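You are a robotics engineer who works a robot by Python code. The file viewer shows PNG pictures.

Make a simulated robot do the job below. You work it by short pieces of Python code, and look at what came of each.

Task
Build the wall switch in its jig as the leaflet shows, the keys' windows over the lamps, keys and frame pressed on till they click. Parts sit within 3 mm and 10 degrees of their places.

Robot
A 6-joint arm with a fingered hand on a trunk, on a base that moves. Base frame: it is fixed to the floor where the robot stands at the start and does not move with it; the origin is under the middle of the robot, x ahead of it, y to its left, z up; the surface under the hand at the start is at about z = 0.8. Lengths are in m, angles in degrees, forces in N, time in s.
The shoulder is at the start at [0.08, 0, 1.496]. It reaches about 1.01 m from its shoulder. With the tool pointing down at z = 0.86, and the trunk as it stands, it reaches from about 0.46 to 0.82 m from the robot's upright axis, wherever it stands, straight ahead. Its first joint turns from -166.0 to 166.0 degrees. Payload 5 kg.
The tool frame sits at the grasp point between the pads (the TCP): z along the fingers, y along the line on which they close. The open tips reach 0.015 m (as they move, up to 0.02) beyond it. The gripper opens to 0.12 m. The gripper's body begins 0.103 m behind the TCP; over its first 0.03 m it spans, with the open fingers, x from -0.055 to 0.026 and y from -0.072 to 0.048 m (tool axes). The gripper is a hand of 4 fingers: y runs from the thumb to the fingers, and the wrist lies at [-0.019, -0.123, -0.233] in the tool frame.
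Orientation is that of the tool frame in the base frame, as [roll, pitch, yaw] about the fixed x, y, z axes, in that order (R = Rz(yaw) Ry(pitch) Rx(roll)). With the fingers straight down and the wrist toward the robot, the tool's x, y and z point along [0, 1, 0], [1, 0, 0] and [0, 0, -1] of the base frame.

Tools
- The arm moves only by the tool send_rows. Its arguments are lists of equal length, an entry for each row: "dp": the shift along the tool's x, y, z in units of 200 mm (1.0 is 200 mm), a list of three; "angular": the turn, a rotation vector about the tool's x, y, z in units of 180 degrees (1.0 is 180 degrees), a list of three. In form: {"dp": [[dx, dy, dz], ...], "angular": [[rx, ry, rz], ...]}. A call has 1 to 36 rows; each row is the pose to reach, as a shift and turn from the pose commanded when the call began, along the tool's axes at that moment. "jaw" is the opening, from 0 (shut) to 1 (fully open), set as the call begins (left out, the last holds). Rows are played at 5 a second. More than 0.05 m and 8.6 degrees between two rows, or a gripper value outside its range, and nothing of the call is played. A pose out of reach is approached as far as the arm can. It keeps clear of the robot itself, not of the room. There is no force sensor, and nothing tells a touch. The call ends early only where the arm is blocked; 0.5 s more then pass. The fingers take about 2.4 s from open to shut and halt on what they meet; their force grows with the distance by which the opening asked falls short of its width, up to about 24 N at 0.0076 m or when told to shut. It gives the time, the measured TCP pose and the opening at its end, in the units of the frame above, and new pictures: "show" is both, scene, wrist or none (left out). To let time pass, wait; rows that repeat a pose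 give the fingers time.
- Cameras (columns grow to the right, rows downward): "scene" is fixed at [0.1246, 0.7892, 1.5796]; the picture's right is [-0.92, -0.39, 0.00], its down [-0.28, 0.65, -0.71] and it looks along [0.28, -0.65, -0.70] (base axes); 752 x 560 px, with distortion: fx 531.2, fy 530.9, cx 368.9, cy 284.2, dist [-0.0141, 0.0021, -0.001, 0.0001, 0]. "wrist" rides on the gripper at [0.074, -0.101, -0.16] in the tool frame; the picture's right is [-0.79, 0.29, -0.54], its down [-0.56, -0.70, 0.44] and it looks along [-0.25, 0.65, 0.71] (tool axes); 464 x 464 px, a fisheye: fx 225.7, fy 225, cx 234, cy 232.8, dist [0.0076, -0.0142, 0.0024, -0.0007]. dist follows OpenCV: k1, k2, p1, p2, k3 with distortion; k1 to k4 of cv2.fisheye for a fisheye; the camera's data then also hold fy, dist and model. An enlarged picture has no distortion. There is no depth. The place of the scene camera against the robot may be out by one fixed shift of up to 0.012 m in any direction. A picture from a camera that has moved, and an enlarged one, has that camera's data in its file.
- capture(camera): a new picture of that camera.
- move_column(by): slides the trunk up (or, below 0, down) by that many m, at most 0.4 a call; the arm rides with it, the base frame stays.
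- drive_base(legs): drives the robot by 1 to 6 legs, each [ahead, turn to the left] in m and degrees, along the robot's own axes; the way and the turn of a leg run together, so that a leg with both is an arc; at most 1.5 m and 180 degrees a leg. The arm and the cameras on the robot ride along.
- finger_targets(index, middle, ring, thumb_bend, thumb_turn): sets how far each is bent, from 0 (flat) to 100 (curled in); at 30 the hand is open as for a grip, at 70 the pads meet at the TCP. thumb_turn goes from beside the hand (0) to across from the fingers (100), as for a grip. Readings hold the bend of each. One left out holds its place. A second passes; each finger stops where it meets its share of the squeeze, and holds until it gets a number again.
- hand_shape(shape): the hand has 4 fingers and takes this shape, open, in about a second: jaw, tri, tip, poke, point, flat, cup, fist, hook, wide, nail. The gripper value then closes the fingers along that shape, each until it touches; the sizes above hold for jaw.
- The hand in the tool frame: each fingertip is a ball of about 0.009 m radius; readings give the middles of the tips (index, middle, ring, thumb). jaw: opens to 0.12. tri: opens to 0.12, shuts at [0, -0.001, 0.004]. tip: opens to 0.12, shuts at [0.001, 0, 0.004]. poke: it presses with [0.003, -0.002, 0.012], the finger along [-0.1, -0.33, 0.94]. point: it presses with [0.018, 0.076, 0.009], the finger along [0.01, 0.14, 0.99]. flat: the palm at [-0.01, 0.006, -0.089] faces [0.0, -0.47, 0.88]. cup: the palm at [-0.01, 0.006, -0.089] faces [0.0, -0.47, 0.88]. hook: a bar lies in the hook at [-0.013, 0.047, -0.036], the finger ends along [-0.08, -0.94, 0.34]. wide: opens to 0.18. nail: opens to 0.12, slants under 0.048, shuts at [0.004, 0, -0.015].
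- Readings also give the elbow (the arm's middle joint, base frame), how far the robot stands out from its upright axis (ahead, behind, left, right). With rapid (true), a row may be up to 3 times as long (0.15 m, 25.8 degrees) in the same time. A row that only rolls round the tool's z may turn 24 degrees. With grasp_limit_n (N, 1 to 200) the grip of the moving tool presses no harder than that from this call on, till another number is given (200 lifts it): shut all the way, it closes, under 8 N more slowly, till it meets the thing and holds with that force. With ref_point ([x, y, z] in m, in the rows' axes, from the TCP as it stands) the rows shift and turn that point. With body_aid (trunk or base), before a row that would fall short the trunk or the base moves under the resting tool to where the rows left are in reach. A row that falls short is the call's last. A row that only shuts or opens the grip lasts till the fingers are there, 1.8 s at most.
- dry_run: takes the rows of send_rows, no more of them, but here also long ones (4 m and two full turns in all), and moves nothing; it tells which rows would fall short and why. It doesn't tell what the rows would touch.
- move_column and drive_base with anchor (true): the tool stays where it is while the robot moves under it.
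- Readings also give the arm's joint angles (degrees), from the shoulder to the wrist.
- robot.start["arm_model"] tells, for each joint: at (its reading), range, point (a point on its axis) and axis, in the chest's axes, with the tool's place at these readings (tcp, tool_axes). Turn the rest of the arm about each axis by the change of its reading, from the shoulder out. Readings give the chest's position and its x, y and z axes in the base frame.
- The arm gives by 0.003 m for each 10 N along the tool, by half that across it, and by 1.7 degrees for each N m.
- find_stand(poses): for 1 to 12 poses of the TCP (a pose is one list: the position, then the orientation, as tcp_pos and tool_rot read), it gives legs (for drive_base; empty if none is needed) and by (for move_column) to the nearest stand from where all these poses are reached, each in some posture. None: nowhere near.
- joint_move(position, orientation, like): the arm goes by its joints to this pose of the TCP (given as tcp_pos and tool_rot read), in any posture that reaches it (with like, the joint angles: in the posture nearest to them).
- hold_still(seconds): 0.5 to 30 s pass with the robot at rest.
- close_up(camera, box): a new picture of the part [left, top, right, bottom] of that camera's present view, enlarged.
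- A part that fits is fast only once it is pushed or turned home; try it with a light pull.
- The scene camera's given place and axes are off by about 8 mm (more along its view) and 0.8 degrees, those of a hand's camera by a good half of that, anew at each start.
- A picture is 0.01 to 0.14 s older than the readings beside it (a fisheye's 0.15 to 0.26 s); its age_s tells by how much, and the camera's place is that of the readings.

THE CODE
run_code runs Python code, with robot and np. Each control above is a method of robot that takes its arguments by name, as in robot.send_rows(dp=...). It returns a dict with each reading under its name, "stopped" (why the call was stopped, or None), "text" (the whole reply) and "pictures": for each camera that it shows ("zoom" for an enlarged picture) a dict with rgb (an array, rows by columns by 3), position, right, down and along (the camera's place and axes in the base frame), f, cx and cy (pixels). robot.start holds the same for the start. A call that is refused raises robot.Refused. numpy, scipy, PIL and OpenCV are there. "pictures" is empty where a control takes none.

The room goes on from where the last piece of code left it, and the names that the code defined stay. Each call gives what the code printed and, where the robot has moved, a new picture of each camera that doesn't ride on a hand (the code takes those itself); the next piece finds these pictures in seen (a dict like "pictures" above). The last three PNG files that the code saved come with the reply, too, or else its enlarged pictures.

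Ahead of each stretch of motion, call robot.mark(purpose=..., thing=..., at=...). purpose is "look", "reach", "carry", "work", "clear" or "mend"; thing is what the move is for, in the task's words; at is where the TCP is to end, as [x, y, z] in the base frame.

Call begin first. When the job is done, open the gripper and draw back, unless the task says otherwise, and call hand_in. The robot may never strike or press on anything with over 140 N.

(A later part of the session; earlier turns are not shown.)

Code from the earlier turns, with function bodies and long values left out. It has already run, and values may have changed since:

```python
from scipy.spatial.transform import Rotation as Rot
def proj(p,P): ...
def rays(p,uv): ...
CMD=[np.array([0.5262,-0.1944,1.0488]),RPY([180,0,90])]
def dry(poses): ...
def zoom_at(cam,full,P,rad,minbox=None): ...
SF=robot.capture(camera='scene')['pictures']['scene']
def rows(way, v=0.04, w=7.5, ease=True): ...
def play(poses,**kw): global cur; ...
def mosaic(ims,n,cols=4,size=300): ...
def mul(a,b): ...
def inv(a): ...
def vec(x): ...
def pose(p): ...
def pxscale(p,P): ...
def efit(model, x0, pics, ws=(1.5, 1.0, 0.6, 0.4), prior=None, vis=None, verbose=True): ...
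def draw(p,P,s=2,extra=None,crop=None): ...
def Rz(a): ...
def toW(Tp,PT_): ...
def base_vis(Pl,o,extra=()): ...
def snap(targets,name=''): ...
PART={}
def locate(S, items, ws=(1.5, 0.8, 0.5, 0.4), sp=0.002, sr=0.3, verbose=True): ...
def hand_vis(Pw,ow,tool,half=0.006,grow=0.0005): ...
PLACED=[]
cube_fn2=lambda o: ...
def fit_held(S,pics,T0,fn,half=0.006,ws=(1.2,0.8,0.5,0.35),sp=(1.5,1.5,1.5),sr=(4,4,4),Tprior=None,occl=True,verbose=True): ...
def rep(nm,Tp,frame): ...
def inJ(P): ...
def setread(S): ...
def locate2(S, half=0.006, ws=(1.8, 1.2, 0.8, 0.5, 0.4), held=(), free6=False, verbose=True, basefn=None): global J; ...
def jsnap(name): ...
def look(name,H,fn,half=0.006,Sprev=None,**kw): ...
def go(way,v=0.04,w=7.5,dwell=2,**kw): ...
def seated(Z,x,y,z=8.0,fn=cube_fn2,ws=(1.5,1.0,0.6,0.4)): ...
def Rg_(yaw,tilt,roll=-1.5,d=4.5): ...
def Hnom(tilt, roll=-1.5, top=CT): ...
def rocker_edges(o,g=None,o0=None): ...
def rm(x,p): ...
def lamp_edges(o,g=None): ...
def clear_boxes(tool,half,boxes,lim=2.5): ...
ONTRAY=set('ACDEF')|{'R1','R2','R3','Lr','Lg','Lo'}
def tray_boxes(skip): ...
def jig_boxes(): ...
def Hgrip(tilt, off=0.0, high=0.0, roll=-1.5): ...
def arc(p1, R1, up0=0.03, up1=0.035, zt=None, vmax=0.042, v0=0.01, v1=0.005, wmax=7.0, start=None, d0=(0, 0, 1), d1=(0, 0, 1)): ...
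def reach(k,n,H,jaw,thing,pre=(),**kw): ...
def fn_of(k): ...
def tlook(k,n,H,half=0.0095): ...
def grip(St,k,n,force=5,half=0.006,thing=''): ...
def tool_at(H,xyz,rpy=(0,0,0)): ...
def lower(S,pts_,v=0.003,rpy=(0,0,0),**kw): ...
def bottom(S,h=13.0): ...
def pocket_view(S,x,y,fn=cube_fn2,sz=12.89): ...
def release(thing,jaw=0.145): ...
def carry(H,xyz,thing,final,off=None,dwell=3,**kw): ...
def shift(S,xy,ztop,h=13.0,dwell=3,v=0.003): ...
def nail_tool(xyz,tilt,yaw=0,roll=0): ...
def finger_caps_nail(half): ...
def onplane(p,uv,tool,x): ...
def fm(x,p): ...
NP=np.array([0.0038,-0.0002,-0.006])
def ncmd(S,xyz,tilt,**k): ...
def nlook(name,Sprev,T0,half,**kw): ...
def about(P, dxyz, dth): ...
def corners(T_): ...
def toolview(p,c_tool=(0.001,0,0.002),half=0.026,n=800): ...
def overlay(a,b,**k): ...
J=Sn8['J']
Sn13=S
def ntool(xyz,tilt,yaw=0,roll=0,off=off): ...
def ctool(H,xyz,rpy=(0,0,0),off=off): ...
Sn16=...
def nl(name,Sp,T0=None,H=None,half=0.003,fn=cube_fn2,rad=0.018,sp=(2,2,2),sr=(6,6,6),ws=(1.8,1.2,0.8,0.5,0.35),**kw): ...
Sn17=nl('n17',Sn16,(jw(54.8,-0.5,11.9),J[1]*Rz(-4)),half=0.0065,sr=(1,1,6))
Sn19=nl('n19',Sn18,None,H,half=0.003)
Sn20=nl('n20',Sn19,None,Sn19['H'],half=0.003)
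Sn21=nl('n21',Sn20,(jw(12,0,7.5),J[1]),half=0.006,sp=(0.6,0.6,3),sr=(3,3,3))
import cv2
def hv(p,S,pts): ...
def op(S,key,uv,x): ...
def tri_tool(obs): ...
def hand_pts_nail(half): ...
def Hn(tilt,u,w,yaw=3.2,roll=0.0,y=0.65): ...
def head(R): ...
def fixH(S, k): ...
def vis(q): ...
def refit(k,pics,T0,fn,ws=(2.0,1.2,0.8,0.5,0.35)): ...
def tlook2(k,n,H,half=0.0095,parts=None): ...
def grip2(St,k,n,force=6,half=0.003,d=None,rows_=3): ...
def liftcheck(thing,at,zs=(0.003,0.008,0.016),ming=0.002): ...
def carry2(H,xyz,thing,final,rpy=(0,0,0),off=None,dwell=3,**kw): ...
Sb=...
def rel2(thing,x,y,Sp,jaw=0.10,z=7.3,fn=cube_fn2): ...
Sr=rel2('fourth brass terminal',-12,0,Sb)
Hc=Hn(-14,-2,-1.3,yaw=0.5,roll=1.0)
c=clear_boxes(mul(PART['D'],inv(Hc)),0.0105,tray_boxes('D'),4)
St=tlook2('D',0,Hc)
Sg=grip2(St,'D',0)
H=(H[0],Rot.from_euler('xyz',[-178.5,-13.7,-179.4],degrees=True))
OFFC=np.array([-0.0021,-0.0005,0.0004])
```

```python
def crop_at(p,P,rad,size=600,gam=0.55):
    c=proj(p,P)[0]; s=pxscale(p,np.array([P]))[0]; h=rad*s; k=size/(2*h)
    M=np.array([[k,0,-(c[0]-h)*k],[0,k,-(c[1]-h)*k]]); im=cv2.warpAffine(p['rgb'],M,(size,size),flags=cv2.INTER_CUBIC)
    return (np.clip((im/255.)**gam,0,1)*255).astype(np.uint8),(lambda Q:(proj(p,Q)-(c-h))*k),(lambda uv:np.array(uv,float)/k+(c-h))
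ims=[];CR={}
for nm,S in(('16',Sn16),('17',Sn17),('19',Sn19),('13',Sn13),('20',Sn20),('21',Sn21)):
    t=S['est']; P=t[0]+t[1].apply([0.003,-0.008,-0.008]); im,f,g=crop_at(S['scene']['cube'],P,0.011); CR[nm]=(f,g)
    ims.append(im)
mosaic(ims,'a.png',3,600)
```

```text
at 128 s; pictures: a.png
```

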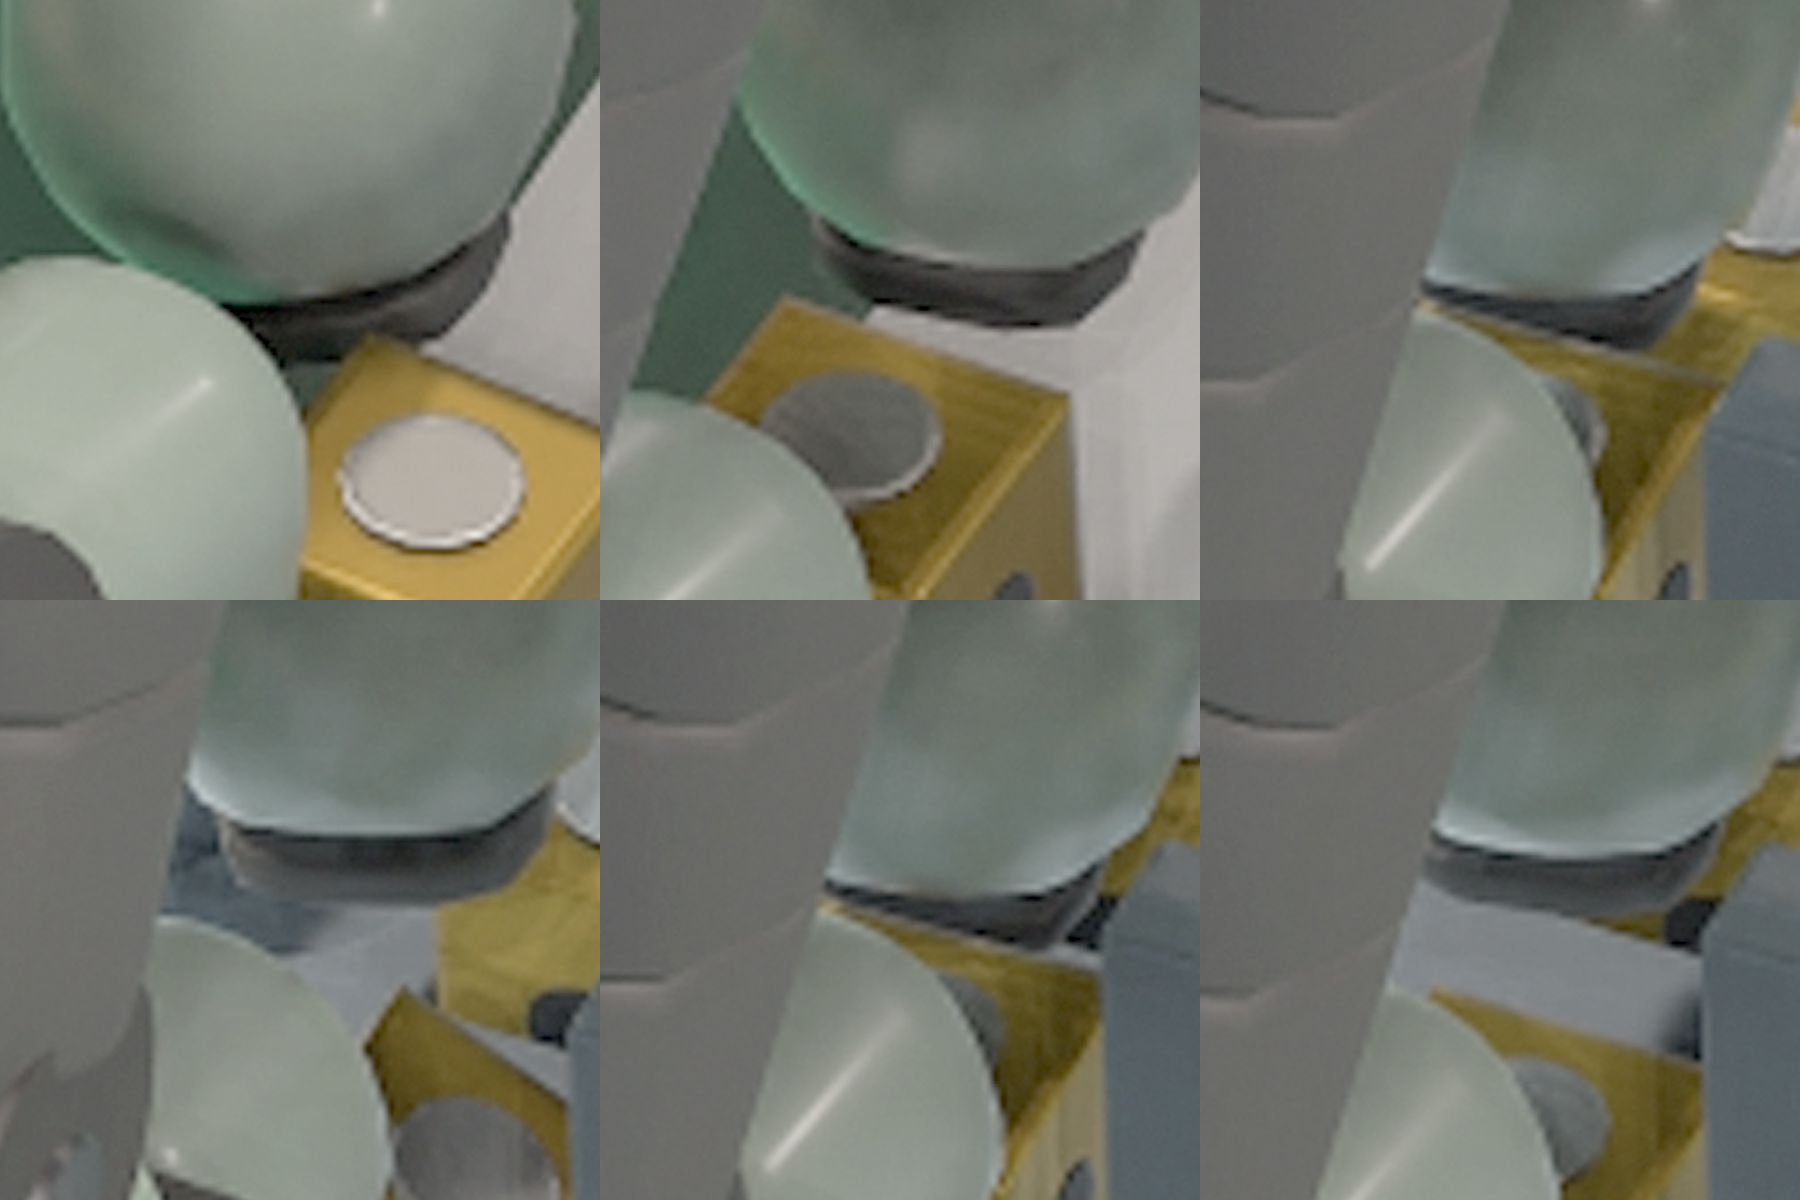

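```python
ims=[];CR={}
for nm,S,ks,kw in(('17',Sn17,'part','jig'),('13',Sn13,'part','base'),('21',Sn21,'hand','jig')):
    t=S['est']; P=t[0]+t[1].apply([0.008,-0.035,-0.024])
    for key,p in(('s',S['scene'][ks]),('w',S['z'][kw])):
        im,f,g=crop_at(p,P,0.03); CR[nm+key]=(p,f,g); ims.append(im)
mosaic([ims[0],ims[2],ims[4],ims[1],ims[3],ims[5]],'a.png',3,600)
```

```text
at 128 s; pictures: a.png
```

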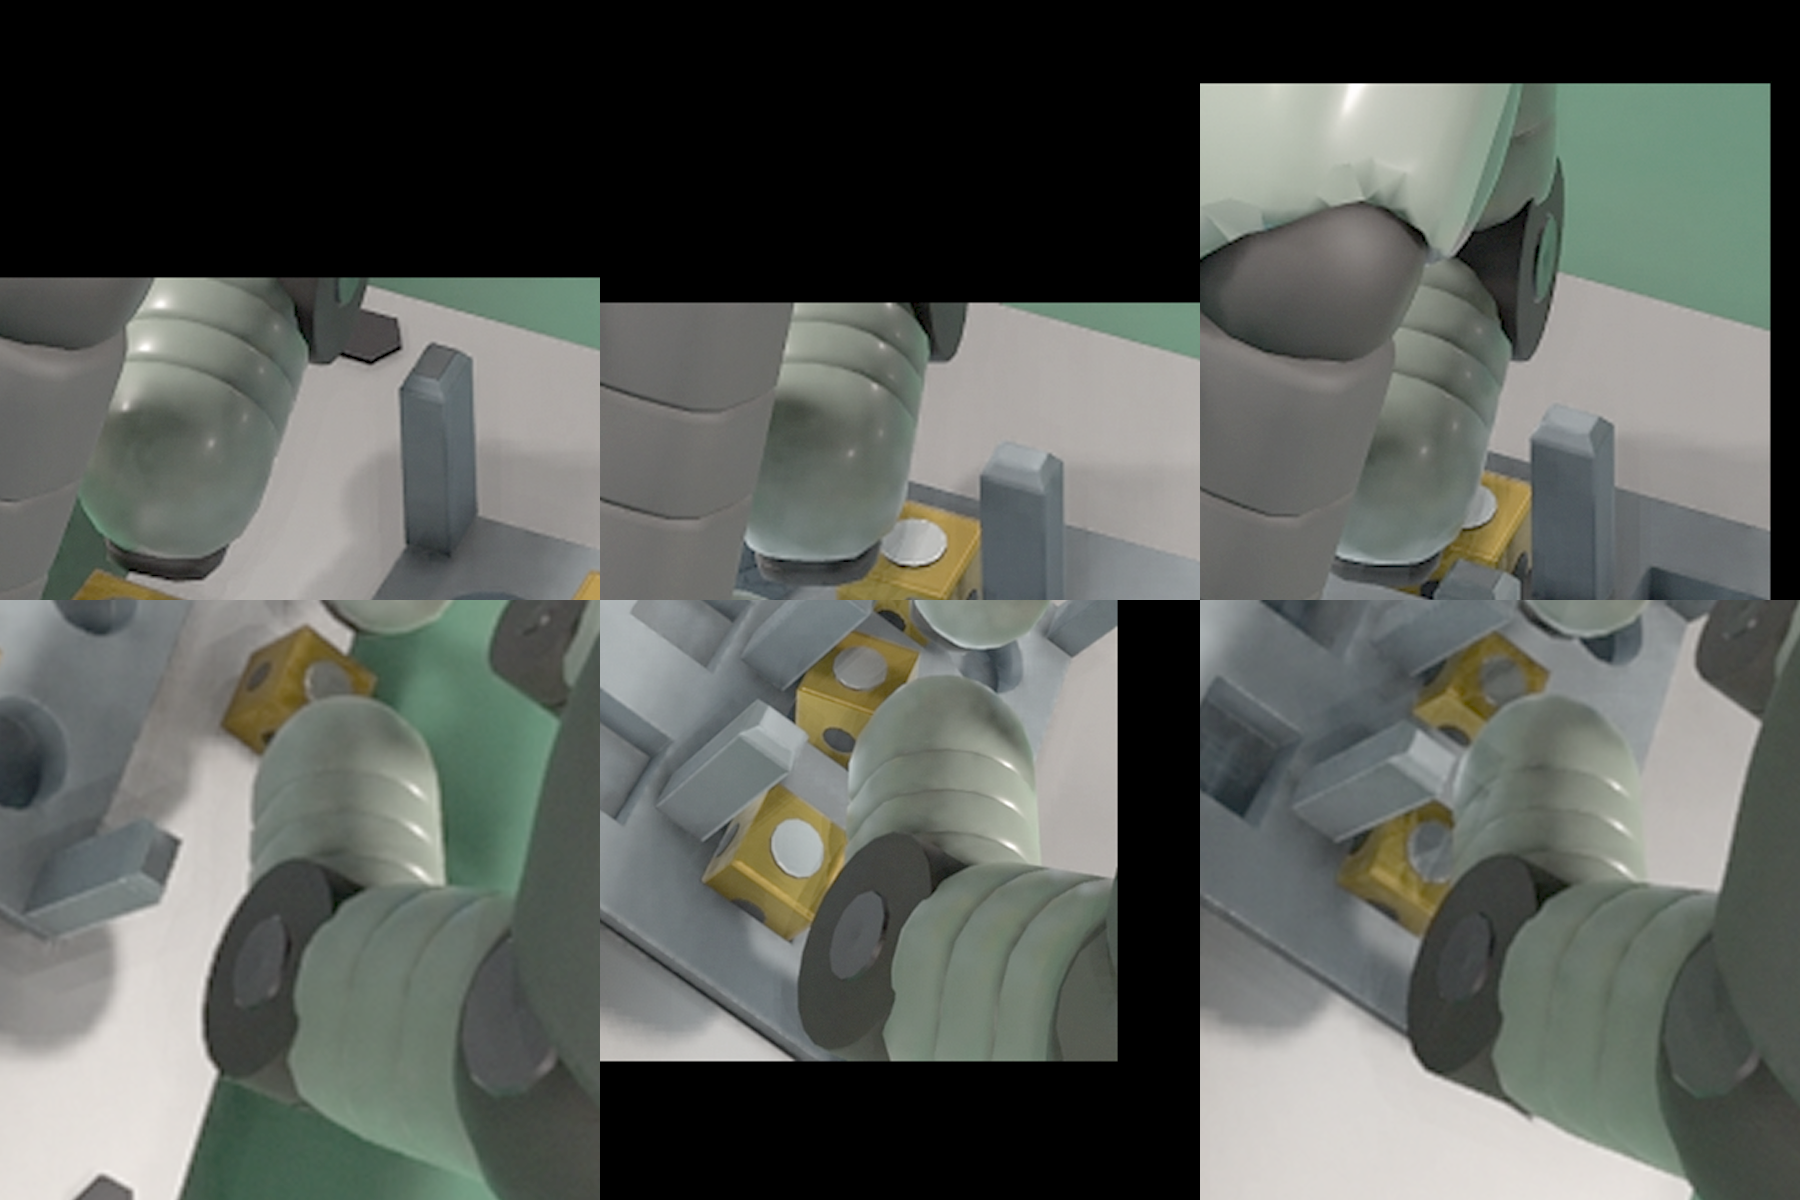

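```python
def tri2(obs):
    A=[];b=[]
    for S,p,uv in obs:
        o,d=rays(p,np.array([uv],float)); d=d[0]
        o=S['est'][1].inv().apply(o-S['est'][0]); d=S['est'][1].inv().apply(d); d/=np.linalg.norm(d); M=np.eye(3)-np.outer(d,d); A.append(M); b.append(M@o)
    X=np.linalg.lstsq(np.vstack(A),np.concatenate(b),rcond=None)[0]; return (X*1000).round(1),[round(float(np.linalg.norm(a@X-c))*1000,2) for a,c in zip(A,b)]
ps,_,gs=CR['21s']; pw,_,gw=CR['21w']
print('IP face',tri2([(Sn21,ps,gs((349,260))),(Sn21,pw,gw((264,356)))]))
# ball centres (from the outlines)
ps,_,gs=CR['17s']; pw,_,gw=CR['17w']
print('ball',tri2([(Sn17,ps,gs((175,463))),(Sn17,pw,gw((346,190)))]))
print('IP face 17',tri2([(Sn17,ps,gs((349,262))),(Sn17,pw,gw((261,361)))]))
def ony(S,p,uv,y):
    o,d=rays(p,np.array([uv],float)); it=inv(S['est']); o=it[0]+it[1].apply(o); d=it[1].apply(d)[0]; return ((o+d*(y-o[1])/d[1])*1000).round(1)
for y in(-0.009,-0.010,-0.011,-0.012): print(y,ony(Sn17,ps,gs((128,570)),y),ony(Sn17,ps,gs((206,580)),y))
```

```text
IP face (array([ 10.4, -42. , -24.3]), [0.27, 0.27])
ball (array([  2.5, -16.6, -15.5]), [0.46, 0.46])
IP face 17 (array([ 10. , -42.4, -23.8]), [0.0, 0.0])
-0.009 [ 1.4 -9.  -6.4] [ 9.9 -9.  -8.7]
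-0.01 [  0.9 -10.   -5.3] [  9.5 -10.   -7.6]
-0.011 [  0.4 -11.   -4.2] [  9.  -11.   -6.5]
-0.012 [ -0.  -12.   -3.1] [  8.6 -12.   -5.4]
at 128 s; pictures: none, as the robot has not moved
```

```python
def hand_pts_nail(half):
    i=np.array([0.0048,0.0052+half,-0.0143]); t=np.array([0.0029,-0.0078-half,-0.0163]); s=np.linspace(0,1,12)[:,None]; O=[]
    D=i+[-0.0005,0.0185,-0.002]; Pp=np.array([0.0035,0.041+half,-0.039]); I=t+[-0.0047,-0.0232,-0.008]; M=I+[0.002,-0.011,-0.037]
    O+=[(i+s*(D-i),0.0087,'idx'),(D+s*(Pp-D),0.0095,'idx2'),(Pp+s*[0.004,-0.008,-0.045],0.012,'idx3'),(t+s*(I-t),0.0100,'thb'),(I+s*(M-I),0.0108,'thb2'),(M[None],0.016,'tmcp')]
    a=np.linspace(0,2*np.pi,17)[:,None]; u,v=np.meshgrid(np.linspace(-1,1,7),np.linspace(0,1,6)); u=u.ravel()[:,None];v=v.ravel()[:,None]
    Y=Rz(-11.4)
    O+=[(i+[0,-0.0052,0.0095]+u*[0.0052,0,0]+v*[0,0.011,-0.0005],0.0008,'inail'),(t+Y.apply([0,0.0058,0.0104]+u*[0.005,0,0]+v*[0,-0.0115,-0.0012]),0.0008,'tnail')]
    for c,hw,r,nm in((D,0.0095,0.0085,'idisc'),(I,0.0118,0.0102,'tdisc'),(Pp,0.0113,0.010,'pdisc'),(np.array([-0.016,0.033,-0.037]),0.0113,0.0105,'mid'),(np.array([-0.039,0.031,-0.044]),0.0105,0.010,'ring')):
        Q=np.concatenate([[hw*q,0,0]+r*(np.cos(a)*[0,1,0]+np.sin(a)*[0,0,1]) for q in(-1,-0.5,0,0.5,1)])
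        O.append((c+(Y.apply(Q) if nm=='tdisc' else Q),0.0003,nm))
    O.append((np.array([-0.014,0.033,-0.037])+s*[0,-0.025,-0.008],0.0095,'mid2'))
    return O
hand_pts=hand_pts_nail
def finger_caps_nail(half):
    i=np.array([0.0048,half+0.0082,-0.0143]); t=np.array([0.0029,-half-0.0108,-0.0163]); I=t+[-0.0047,-0.0232,-0.008]
    return [(i,i+[0,0.02,-0.003],0.0092),(i+[0,0.02,-0.003],i+[0,0.037,-0.025],0.0125),(i+[0,0.037,-0.025],i+[0.005,0.025,-0.07],0.014),(i+[-0.017,0.02,-0.022],i+[-0.04,0.02,-0.03],0.016),
            (t,I,0.0102),(I+[-0.005,0.001,0],I+[0.005,-0.001,0],0.0125),(I,I+[0.003,-0.01,-0.05],0.014)]
finger_caps=finger_caps_nail
for nm,S in (('Sb',Sb),('Sr',Sr)): print(nm,clear_boxes(S['est'],0.006 if nm=='Sb' else 0.009,{k:v for k,v in jig_boxes().items() if k!='placed3'},3))
for tilt,u,yaw,roll in((-3,-4,-6,-1),(-3,-4,-8,-1),(-5,-4,-7,-1),(-5,-4.5,-7,0),(-3,-4,-2,-2),(-3,-4,0,-2),(-5,-4,0,-2)):
    H=Hn(tilt,u,-1.9,yaw=yaw,roll=roll)
    for y in((24,) if yaw<-4 else(-24,)): print(tilt,u,yaw,roll,y,clear_boxes(tool_at(H,(-12,y,11.6)),0.006,jig_boxes(),2.5),clear_boxes(tool_at(H,(-12,y,11.6)),0.0085,jig_boxes(),1))
S=snap({'D':(PART['D'][0],0.022)},'D again'); Zs=zoom_at('scene',SF,PART['D'][0],0.03); mosaic([S['z']['D']['rgb'],Zs['rgb']],'a.png',2,500)
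```

```text
Sb {'post2': (0.3, 'tdisc'), 'post0': (2.0, 'idisc')}
Sr {'post2': (1.3, 'thb'), 'post0': (2.7, 'idisc')}
-3 -4 -6 -1 24 {'placed3': (2.0, 'tnail'), 'post1': (1.3, 'tdisc'), 'post2': (1.1, 'tdisc')} {'post2': (-0.1, 'tdisc')}
-3 -4 -8 -1 24 {'placed3': (2.0, 'tnail'), 'post1': (2.0, 'tdisc'), 'post2': (1.2, 'tdisc')} {'post2': (0.6, 'tdisc')}
-5 -4 -7 -1 24 {'placed3': (2.0, 'tnail'), 'post1': (2.1, 'tdisc'), 'post2': (1.7, 'tdisc')} {'post2': (0.2, 'tdisc')}
-5 -4.5 -7 0 24 {'placed3': (2.4, 'tnail'), 'post1': (2.3, 'tdisc')} {'post2': (0.8, 'tdisc')}
-3 -4 -2 -2 -24 {'placed3': (1.0, 'inail')} {'placed3': (0.9, 'inail')}
-3 -4 0 -2 -24 {'placed3': (1.1, 'inail')} {'placed3': (1.0, 'inail')}
-5 -4 0 -2 -24 {'placed3': (1.0, 'inail')} {'placed3': (0.9, 'inail')}
at 128 s; pictures: a.png
```

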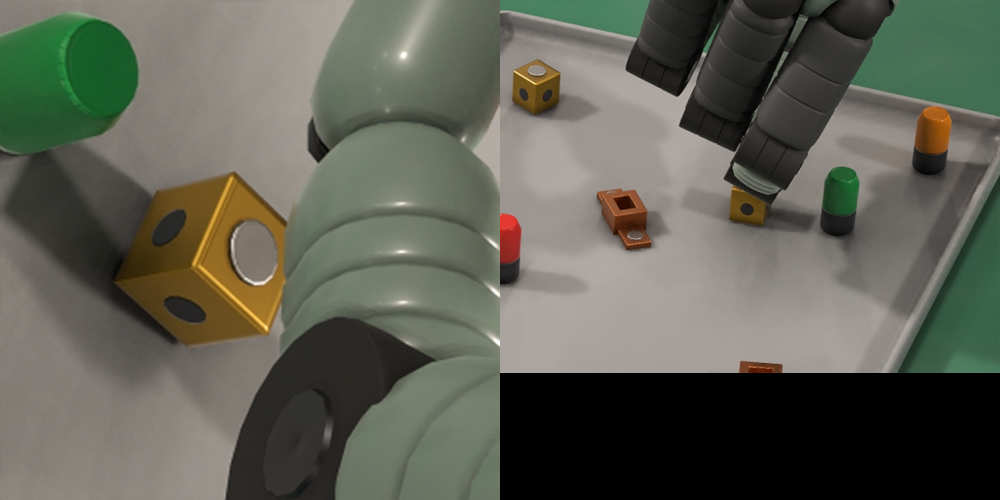

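```python
ONTRAY.add('D')
for tilt in(-4,-6,-8):
    Hc=Hn(tilt,-4,-1.9,yaw=-7,roll=-1); tool=mul(PART['D'],inv(Hc))
    print(tilt,clear_boxes(tool,0.0105,tray_boxes('D'),5),dry([tool,(tool[0]+[0,0,0.04],tool[1])]).split('\n')[0][:300])
    Hc=Hn(tilt,-4,-1.9,yaw=-2,roll=-1); tool=mul((PART['A'][0],PART['A'][1]*Rz(-90)),inv(Hc))
    print(tilt,clear_boxes(tool,0.0105,tray_boxes('A'),5),dry([tool,(tool[0]+[0,0,0.04],tool[1])]).split('\n')[0][:300])
print(cur['joint angles'])
```

```text
-4 {} every row is in reach
-4 {} every row is in reach
-6 {} every row is in reach
-6 {} every row is in reach
-8 {} every row is in reach
-8 {} every row is in reach
[54.5, 33.2, 0.0, 43.4, 27.5, -103.5, -156.8]
at 128 s; pictures: scene
```

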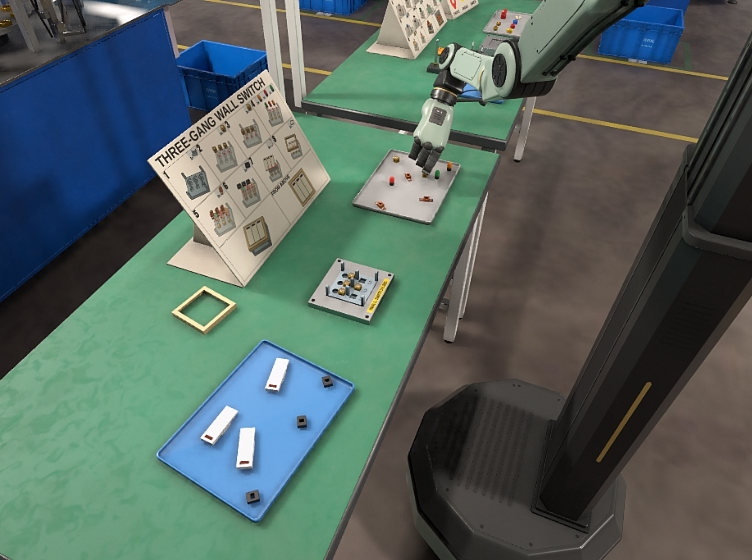

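```python
Hc=Hn(-4,-4,-1.9,yaw=-7,roll=-1); PART['D']=St['P']; tool=mul(PART['D'],inv(Hc)); OFFT=np.array([-0.0005,-0.0008,0.001]); p=tool[0]-OFFT
P=rows([(p+[0,0,0.010],tool[1])],0.01,4.5)+[(p+[0,0,z],tool[1]) for z in(0.004,0,0,0)]
print(len(P),dry(P).split('\n')[0])
robot.mark(purpose='mend',thing='fifth brass terminal',at=p.round(4).tolist())
r=play(P,jaw=0.11)
St=tlook2('D',0,Hc)
```

```text
7 every row is in reach
t 129.8 tcp [ 0.436  -0.3468  0.81  ] rot [179.1, 4.1, -179.1] err mm [-0.2  1.1  1.5] deg [-0.1  -0.1  -0.09] gap 0.0134 tips [[0.0053, 0.0153, -0.014], [0.0029, -0.017, -0.0171]] stopped None
read-cmd [-0.01  1.35  1.66]
  fit n [14, 50, 49, 108, 133] med mm 0.096 inl 0.87
  est [ 0.4364 -0.3484  0.8096] vs cmd [ 0.15 -0.53  1.13] [-0.11 -0.19  0.04] vs est0 [ 0.56 -0.96 -0.2 ]
  fit n [18] med mm 0.037 inl 0.9
part moved [-0.19 -0.09] -2.2
to go mm [-0.82 -0.36 -0.13] deg [ 0.11  0.19 -2.23] nails in part [-3.17  0.78 -1.79]
at 130 s; pictures: scene, a.png
```

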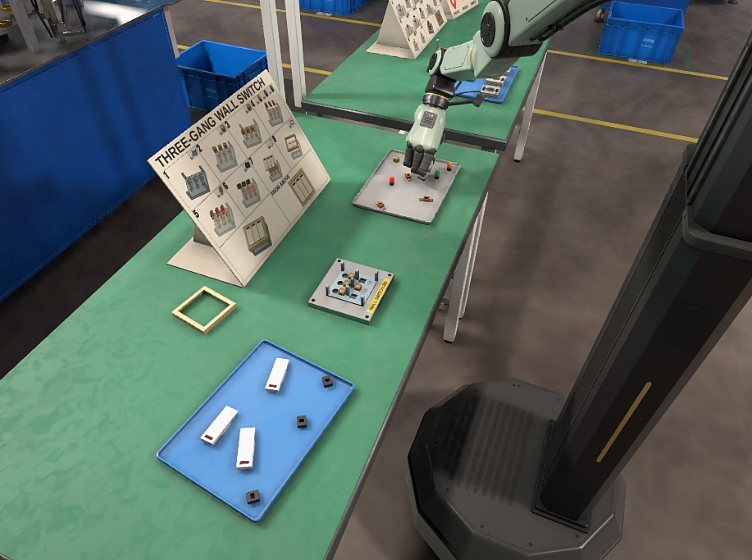

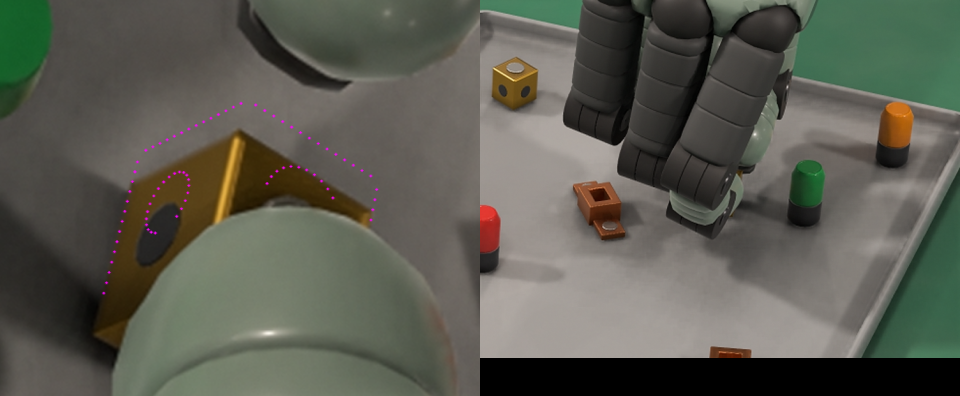

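```python
def pfit(S,k,T0,half=0.0065,rng=0.004,step=0.001,fn=None,p=None):
    # coarse search in x,y, then the fine fit in x,y,yaw
    p=p or S['z'][k]; fn=fn or fn_of(k); best=None
    g=cv2.GaussianBlur(p['rgb'].astype(np.float32),(0,0),1.5); gx=cv2.Sobel(g,cv2.CV_32F,1,0); gy=cv2.Sobel(g,cv2.CV_32F,0,1); Hh,Ww=g.shape[:2]
    def Lof(T):
        o=pose(p)[0]; L=fn(T[1].inv().apply(o-T[0])); ok=hand_vis(toW(T,L)[0],o,S['est'],half,0.0005); return (L[0][ok],L[1][ok])
    L=Lof(T0)
    for dx in np.arange(-rng,rng+1e-9,step/3):
        for dy in np.arange(-rng,rng+1e-9,step/3):
            P,Tg=toW((T0[0]+[dx,dy,0],T0[1]),L); uv=proj(p,P); t=proj(p,P+Tg*1e-4)-uv; t/=np.linalg.norm(t,axis=1,keepdims=True)+1e-12
            u=np.clip(np.round(uv[:,0]).astype(int),0,Ww-1); v=np.clip(np.round(uv[:,1]).astype(int),0,Hh-1)
            s=np.sqrt(np.linalg.norm(gx[v,u]*t[:,1:2]-gy[v,u]*t[:,0:1],axis=1)).mean()
            if best is None or s>best[0]: best=(s,dx,dy)
    T1=(T0[0]+[best[1],best[2],0],T0[1]); L=Lof(T1)
    mk=lambda x:(T1[0]+[x[0],x[1],0],T1[1]*Rot.from_euler('z',x[2])); m=lambda x,p:toW(mk(x),L)
    x=efit(m,np.zeros(3),[p],ws=(1.0,0.7,0.5,0.35),prior=lambda x:np.r_[x[:2]/0.002,x[2]/0.1]); Tn=mk(x)
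    print('part moved',((Tn[0]-T0[0])*1000).round(2),round(float(np.degrees(x[2])),1)); pfit.im=draw(p,m(x,p)[0],2,crop=130); return Tn
def togo(S,n,H):
    Tp=(S['P'][0],S['P'][1]*Rz(n)); tool=mul(Tp,inv(H)); S['d']=tool[0]-S['est'][0]; S['dR']=tool[1]*S['est'][1].inv()
    print('to go mm',(S['d']*1000).round(2),'deg',np.degrees(S['dR'].as_rotvec()).round(2),'nails in part',(Tp[1].inv().apply(S['est'][0]+S['est'][1].apply(NP)-Tp[0])*1000).round(2))
def tloc(S,k,half=0.0065,use_self=False):
    S['est']=S['est0']; its=[]
    def vis(q): return lambda Pl,o:hand_vis(PART[q][0]+PART[q][1].apply(Pl),PART[q][0]+PART[q][1].apply(o),S['est'],half,0.001)
    for q in S['z']:
        if q not in PART or (q==k and not use_self): continue
        o=PART[q][1].inv().apply(pose(S['z'][q])[0]-PART[q][0]); v=vis(q)(fn_of(q)(o)[0],o)
        if v.mean()>(0.9 if q!=k else 0.2): its.append((S['z'][q],PART[q],fn_of(q),vis(q)))
    if its: locate(S,its,ws=(2.5,1.5,0.8,0.5,0.4),sp=0.001,sr=0.12)
tloc(St,'D'); St['P']=pfit(St,'D',PART['D']); togo(St,0,Hc); mosaic([pfit.im],'a.png',1,500)
```

```text
fit n [51, 51, 100, 138] med mm 0.077 inl 0.83
  est [ 0.4363 -0.3484  0.8096] vs cmd [ 0.13 -0.55  1.1 ] [-0.11 -0.13  0.05] vs est0 [ 0.53 -0.98 -0.23]
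  fit n [59] med mm 0.032 inl 0.98
part moved [ 0.01 -2.6   0.  ] -2.1
to go mm [-0.61 -2.85 -0.1 ] deg [ 0.11  0.13 -2.13] nails in part [-3.12  3.28 -1.8 ]
at 130 s; pictures: a.png
```

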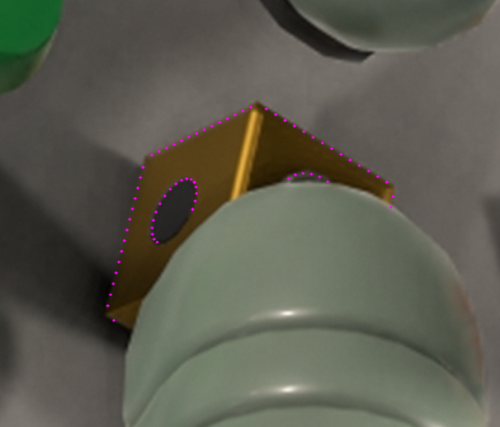

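```python
def grip3(St,k,n,force=6,half=0.003,tol=0.0012):
    d=St['d']; big=np.linalg.norm(d)>0.002 or np.degrees(St['dR'].magnitude())>1.5
    if big:
        Rn=Rot.from_rotvec([0,0,St['dR'].as_rotvec()[2]])*CMD[1]
        play([(CMD[0]+d,Rn)]); r=play([(CMD[0],CMD[1])],jaw=0.0,grasp_limit_n=force)
    else: r=play([(CMD[0]+d,CMD[1])]*3,jaw=0.0,grasp_limit_n=force)
    print(r['bend'])
    others=sorted([q for q in ONTRAY if q!=k],key=lambda q:np.linalg.norm(PART[q][0]-PART[k][0]))[:6]
    S=snap({q:((St['P'] if q==k else PART[q])[0],0.022) for q in [k]+others},'grip '+k); setread(S); S['est']=S['est0']=(St['est'][0]+(d+S['read'][0]-St['read'][0])/2,S['read'][1]*St['read'][1].inv()*St['est'][1])
    its=[]
    for q in S['z']:
        if q==k: continue
        o=pose(S['z'][q])[0]; Pw=toW(PART[q],fn_of(q)(PART[q][1].inv().apply(o-PART[q][0])))[0]
        if hand_vis(Pw,o,S['est'],half,0.002).all(): its.append((S['z'][q],PART[q],fn_of(q),None))
    if len(its)>=2: locate(S,its,ws=(1.5,0.8,0.5,0.4),sp=0.0007,sr=0.1)
    T1=pfit(S,k,St['P'],half,rng=0.003); T0=(T1[0],T1[1]*Rz(n))
    Tp=fit_held(S,[S['z'][k]],T0,fn_of(k),half,occl=False,ws=(1.0,0.6,0.35),sp=(1.5,1.5,0.15),sr=(1.5,1.5,4)); rep('moved',Tp,T0); rep('in tool',Tp,S['est'])
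    print('nails in part',(Tp[1].inv().apply(S['est'][0]+S['est'][1].apply(NP)-Tp[0])*1000).round(2))
    mosaic(fit_held.ims+[toolview(S['z'][k],(0.004,0,-0.008),0.016,600)],'a.png',2,520)
    S['H']=mul(inv(S['est']),Tp); S['P']=T1; ONTRAY.discard(k); return S
Sg=grip3(St,'D',0)
```

```text
t 130.6 tcp [ 0.4361 -0.3509  0.8095] rot [179.1, 4.1, 179.0] err mm [ 0.5 -0.2  1.1] deg [-0.1  -0.1   0.14] gap 0.0134 tips [[0.0053, 0.0153, -0.014], [0.0029, -0.017, -0.0171]] stopped None
t 131.9 tcp [ 0.436  -0.351   0.8094] rot [179.1, 4.1, 179.0] err mm [ 0.4 -0.3  1. ] deg [-0.1  -0.1   0.14] gap 0.0053 tips [[0.0063, 0.0113, -0.0143], [0.0028, -0.0138, -0.0156]] stopped None
[74.0, 97.0, 99.0, 48.0, 100.0]
  fit n [51, 51, 111, 133] med mm 0.08 inl 0.82
  est [ 0.4355 -0.3517  0.8098] vs cmd [-0.09 -0.94  1.45] [-0.14 -0.22  0.16] vs est0 [-0.23  0.3   0.48]
  fit n [35] med mm 0.044 inl 0.97
part moved [ 0.35 -0.08  0.  ] -2.5
  fit n [36] med mm 0.034 inl 1.0
moved [-0.07 -0.35  0.01] [ 2.8 -0.6  1.9]
in tool [-0.9  -0.39 -7.24] [-177.6   -3.7  173.8]
nails in part [-4.56  0.63 -1.57]
at 132 s; pictures: scene, a.png
```

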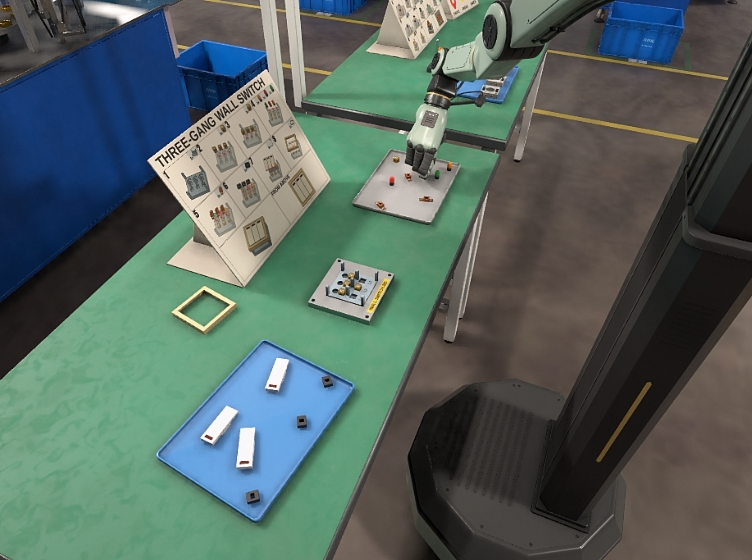

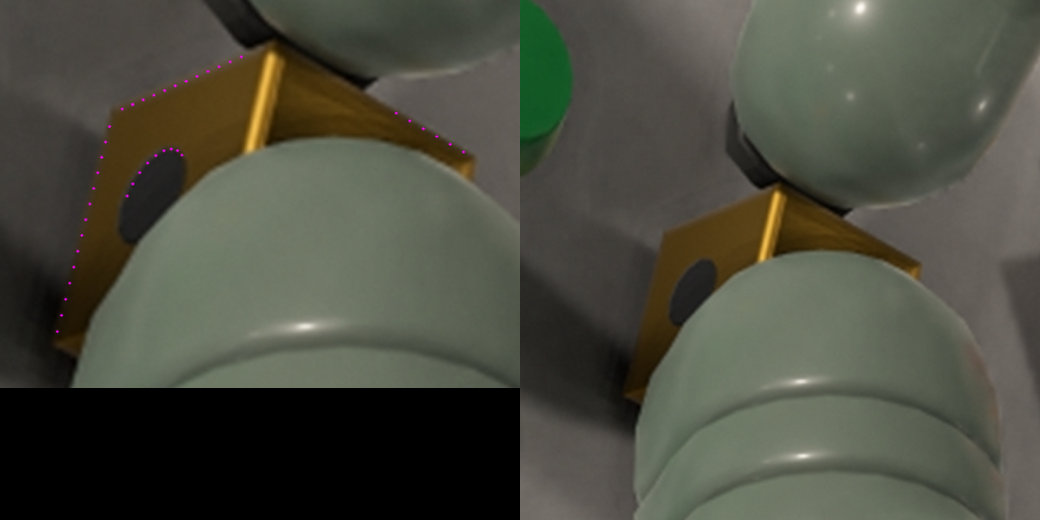

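```python
Tp=Sg['P']; H=mul(inv(Sg['est']),Tp); rep('H',H,(np.zeros(3),Rot.identity()))
print(clear_boxes(tool_at(H,(-12,24,11.3)),0.006,jig_boxes(),3),clear_boxes(tool_at(H,(-13,24,17),(0,0,-1)),0.006,jig_boxes(),3))
OFFC=np.array([-0.0021,-0.0005,0.0004])
if liftcheck('fifth brass terminal',tool_at(H,(-12,24,11))[0]-OFFC):
    r=carry2(H,(-12.7,24,16.5),'fifth brass terminal',(-12,24,11),rpy=(0,0,-1),up0=0.015)
    Sa=nl('near L1',Sr,None,H,half=0.003,sp=(0.7,0.7,0.5),sr=(2,2,3)); bottom(Sa)
```

```text
H [-0.94 -0.04 -7.22] [179.5  -4.3 175.7]
{'post1': (1.6, 'tdisc'), 'placed3': (2.0, 'tnail'), 'post2': (1.6, 'tdisc')} {}
t 132.9 tcp [ 0.4346 -0.3503  0.8262] rot [179.1, 4.2, 179.0] err mm [-1.   0.4  1.8] deg [-0.1  -0.2   0.14] gap 0.0052 tips [[0.0063, 0.0113, -0.0143], [0.0028, -0.0138, -0.0156]] stopped None
22 rows
t 137.4 tcp [0.4237 0.1232 0.826 ] rot [178.9, 4.2, 176.0] err mm [-1.4  0.   1.6] deg [0.23 0.02 0.17] gap 0.0046 tips [[0.0048, 0.0125, -0.0124], [0.003, -0.0134, -0.0171]] stopped None
  fit n [75, 52, 205, 84, 38, 33] med mm 0.052 inl 0.91
  vs cmd [-2.54 -1.31  0.47] [ 0.33 -0.03  0.17] vs read [-1.03 -1.96 -1.07] [ 0.11 -0.08 -0.05]
  base in jig [-0.23 -0.47  0.  ] [-0.  0. -0.]
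nails at [-17.82  23.52  15.01]
  fit n [28] med mm 0.05 inl 0.88
part [-12.9   23.62  16.76] [-7.4 -0.   1.2]
in tool [-1.21  0.37 -7.38] [171.8  -4.3 173.7]
bottom [-12.86  21.94   3.87]
at 137 s; pictures: scene, a.png
```

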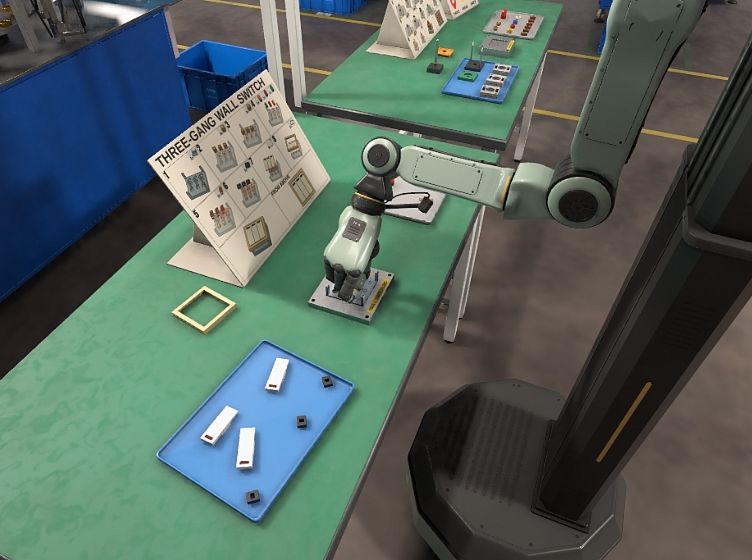

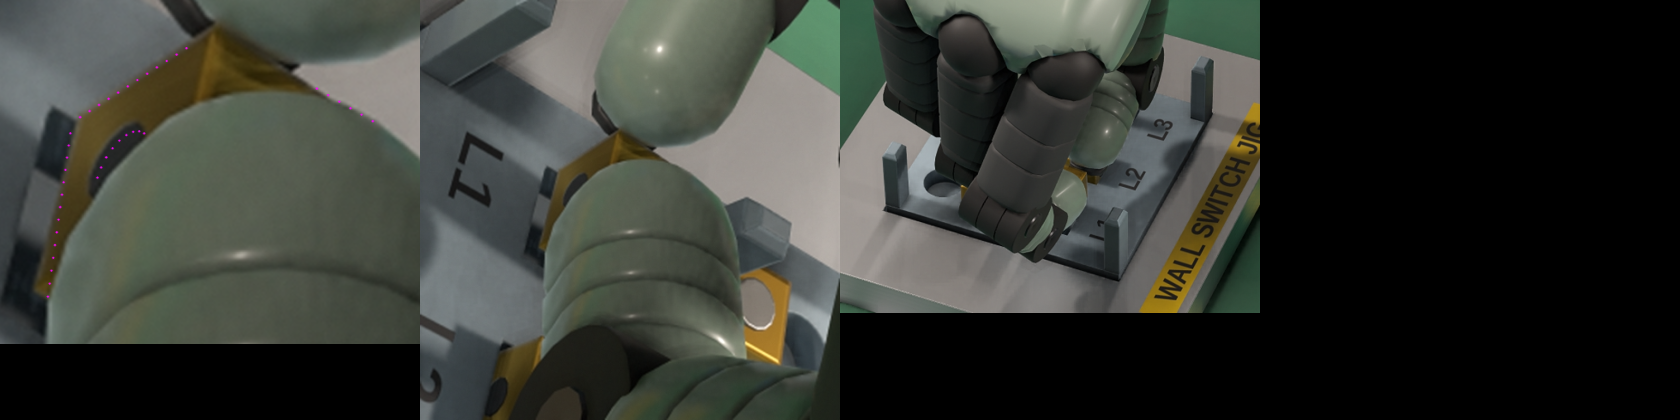

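```python
S=Sa; p=S['z']['cube']
def hfit(S,p,T0,fn,half,ws=(1.2,0.8,0.5,0.35),sp=(1,1,0.5),sr=(5,5,5),grow=-0.0006,extra=()):
    pics=[p]+list(extra); C={}
    for q in pics:
        o=pose(q)[0]; L=fn(T0[1].inv().apply(o-T0[0])); Pw=toW(T0,L)[0]; ok=hand_vis(Pw,o,S['est'],half,grow)&base_vis(J[1].inv().apply(Pw-J[0]),J[1].inv().apply(o-J[0]),PLACED); C[id(q)]=(L[0][ok],L[1][ok])
    pics=[q for q in pics if len(C[id(q)][0])>3]
    m=lambda x,q:toW(mul(T0,vec(x)),C[id(q)])
    x=efit(m,np.zeros(6),pics,ws=ws,prior=lambda x:np.r_[x[:3]*1000/sp,np.degrees(x[3:])/sr]); Tp=mul(T0,vec(x)); hfit.cost=efit.s.cost/ max(1,len(efit.s.fun))
    hfit.ims=[draw(q,m(x,q)[0],4,crop=70) for q in pics]; return Tp
ims=[]
for e in((0,0,0),(-6,0,0),(-6,-3,0),(-10,0,4)):
    T0=mul(S['est'],H); T0=(T0[0],T0[1]*Rot.from_euler('xyz',e,degrees=True))
    Tp=hfit(S,p,T0,cube_fn2,0.003); rep(str(e),Tp,J); print(hfit.cost); ims.append(hfit.ims[0])
ims+=[toolview(p,(0.004,0,-0.008),0.016,600),toolview(Sg['z']['D'],(0.004,0,-0.008),0.016,600)]
mosaic(ims,'a.png',3,560)
```

```text
fit n [52] med mm 0.043 inl 0.86
(0, 0, 0) [-14.16  22.79  18.02] [-8.1 -2.2 -4. ]
0.2586382855710128
  fit n [42] med mm 0.077 inl 0.77
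(-6, 0, 0) [-12.73  24.43  16.57] [-11.9   0.   -1.4]
0.4096064933993088
  fit n [42] med mm 0.039 inl 0.79
(-6, -3, 0) [-13.01  23.57  16.57] [-6.3 -1.7  1.9]
0.31393147353028
  fit n [38] med mm 0.032 inl 0.82
(-10, 0, 4) [-12.92  23.58  16.57] [-6.4 -0.9  2.5]
0.292736678844121
at 137 s; pictures: a.png
```

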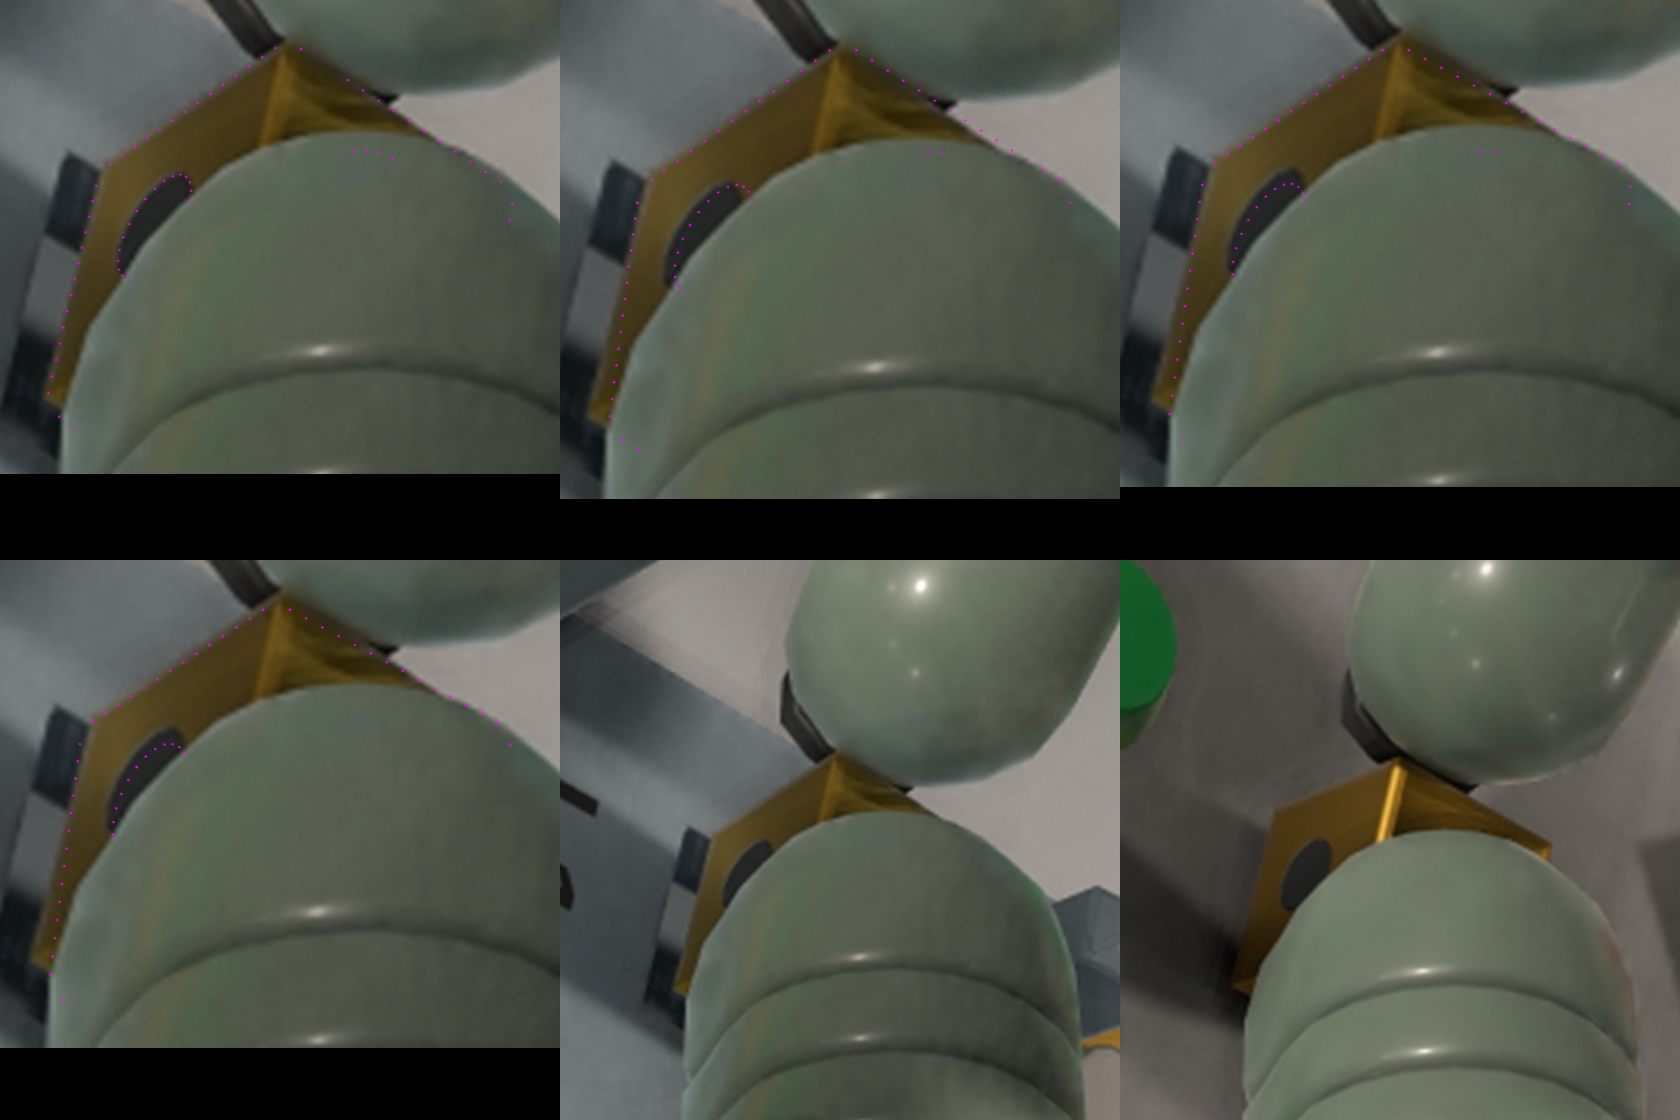

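```python
T0=mul(S['est'],H); Tp=hfit(S,p,T0,cube_fn2,0.003)
o=pose(p)[0]; d=Tp[0]-o; T1=(o+d*(T0[0][2]-o[2])/d[2],Tp[1]); rep('slid',T1,J)
T2=hfit(S,p,T1,cube_fn2,0.003,ws=(0.6,0.4,0.3),sp=(1,1,0.2)); rep('T2',T2,J); a=hfit.ims[0]
q=S['scene']['cube']; im,f,g=crop_at(q,T2[0]-[0,0,0.005],0.016,700,0.7)
for T_,col in((T2,(255,0,255)),(Tp,(0,255,255))):
    L=cube_fn2(T_[1].inv().apply(pose(q)[0]-T_[0]))
    for uv in f(toW(T_,L)[0]): cv2.circle(im,tuple(np.round(uv).astype(int)),2,col,-1)
mosaic([a,im],'a.png',2,700)
```

```text
fit n [52] med mm 0.043 inl 0.86
slid [-13.17  23.77  16.58] [-8.1 -2.2 -4. ]
  fit n [47] med mm 0.037 inl 0.87
T2 [-13.36  23.73  16.68] [-8.2 -2.2 -3.7]
at 137 s; pictures: a.png
```

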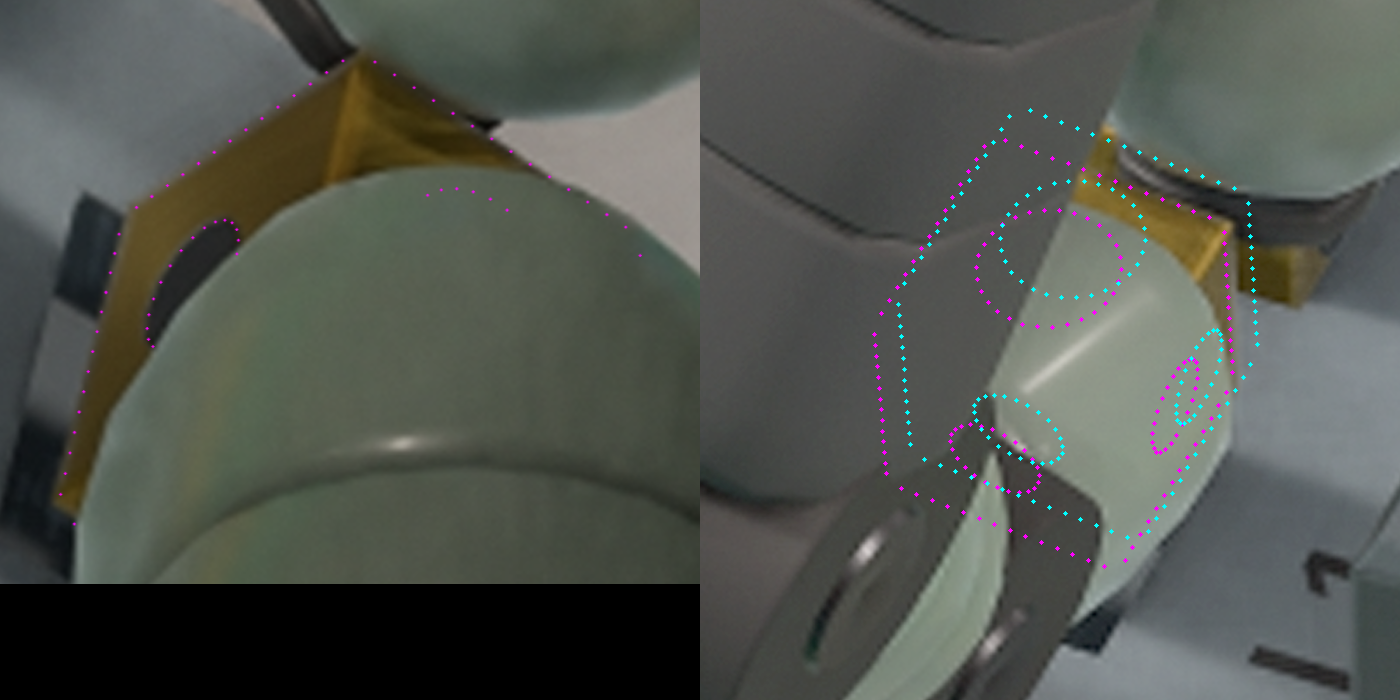

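```python
H=mul(inv(S['est']),T2); S['H']=H; S['T']=T2; rpy=(-1.5,-1,-1)
c=clear_boxes(tool_at(H,(-12.3,24.2,11.0),rpy),0.006,jig_boxes(),3); print(c)
if all(v[0]>0.5 for v in c.values()):
    r=lower(Sa,[(-12.3,24.2,16.0),(-12.3,24.2,11.0)],v=0.0025,rpy=rpy,dwell=3)
    Sb=nl('near L1 in',Sa,None,H,half=0.0025,sp=(0.7,0.7,0.4),sr=(3,2,3),ws=(1.2,0.8,0.5,0.35)); bottom(Sb)
```

```text
{'post1': (0.8, 'tdisc'), 'post2': (-1.0, 'tdisc'), 'placed3': (-0.7, 'tnail')}
at 137 s; pictures: none, as the robot has not moved
```

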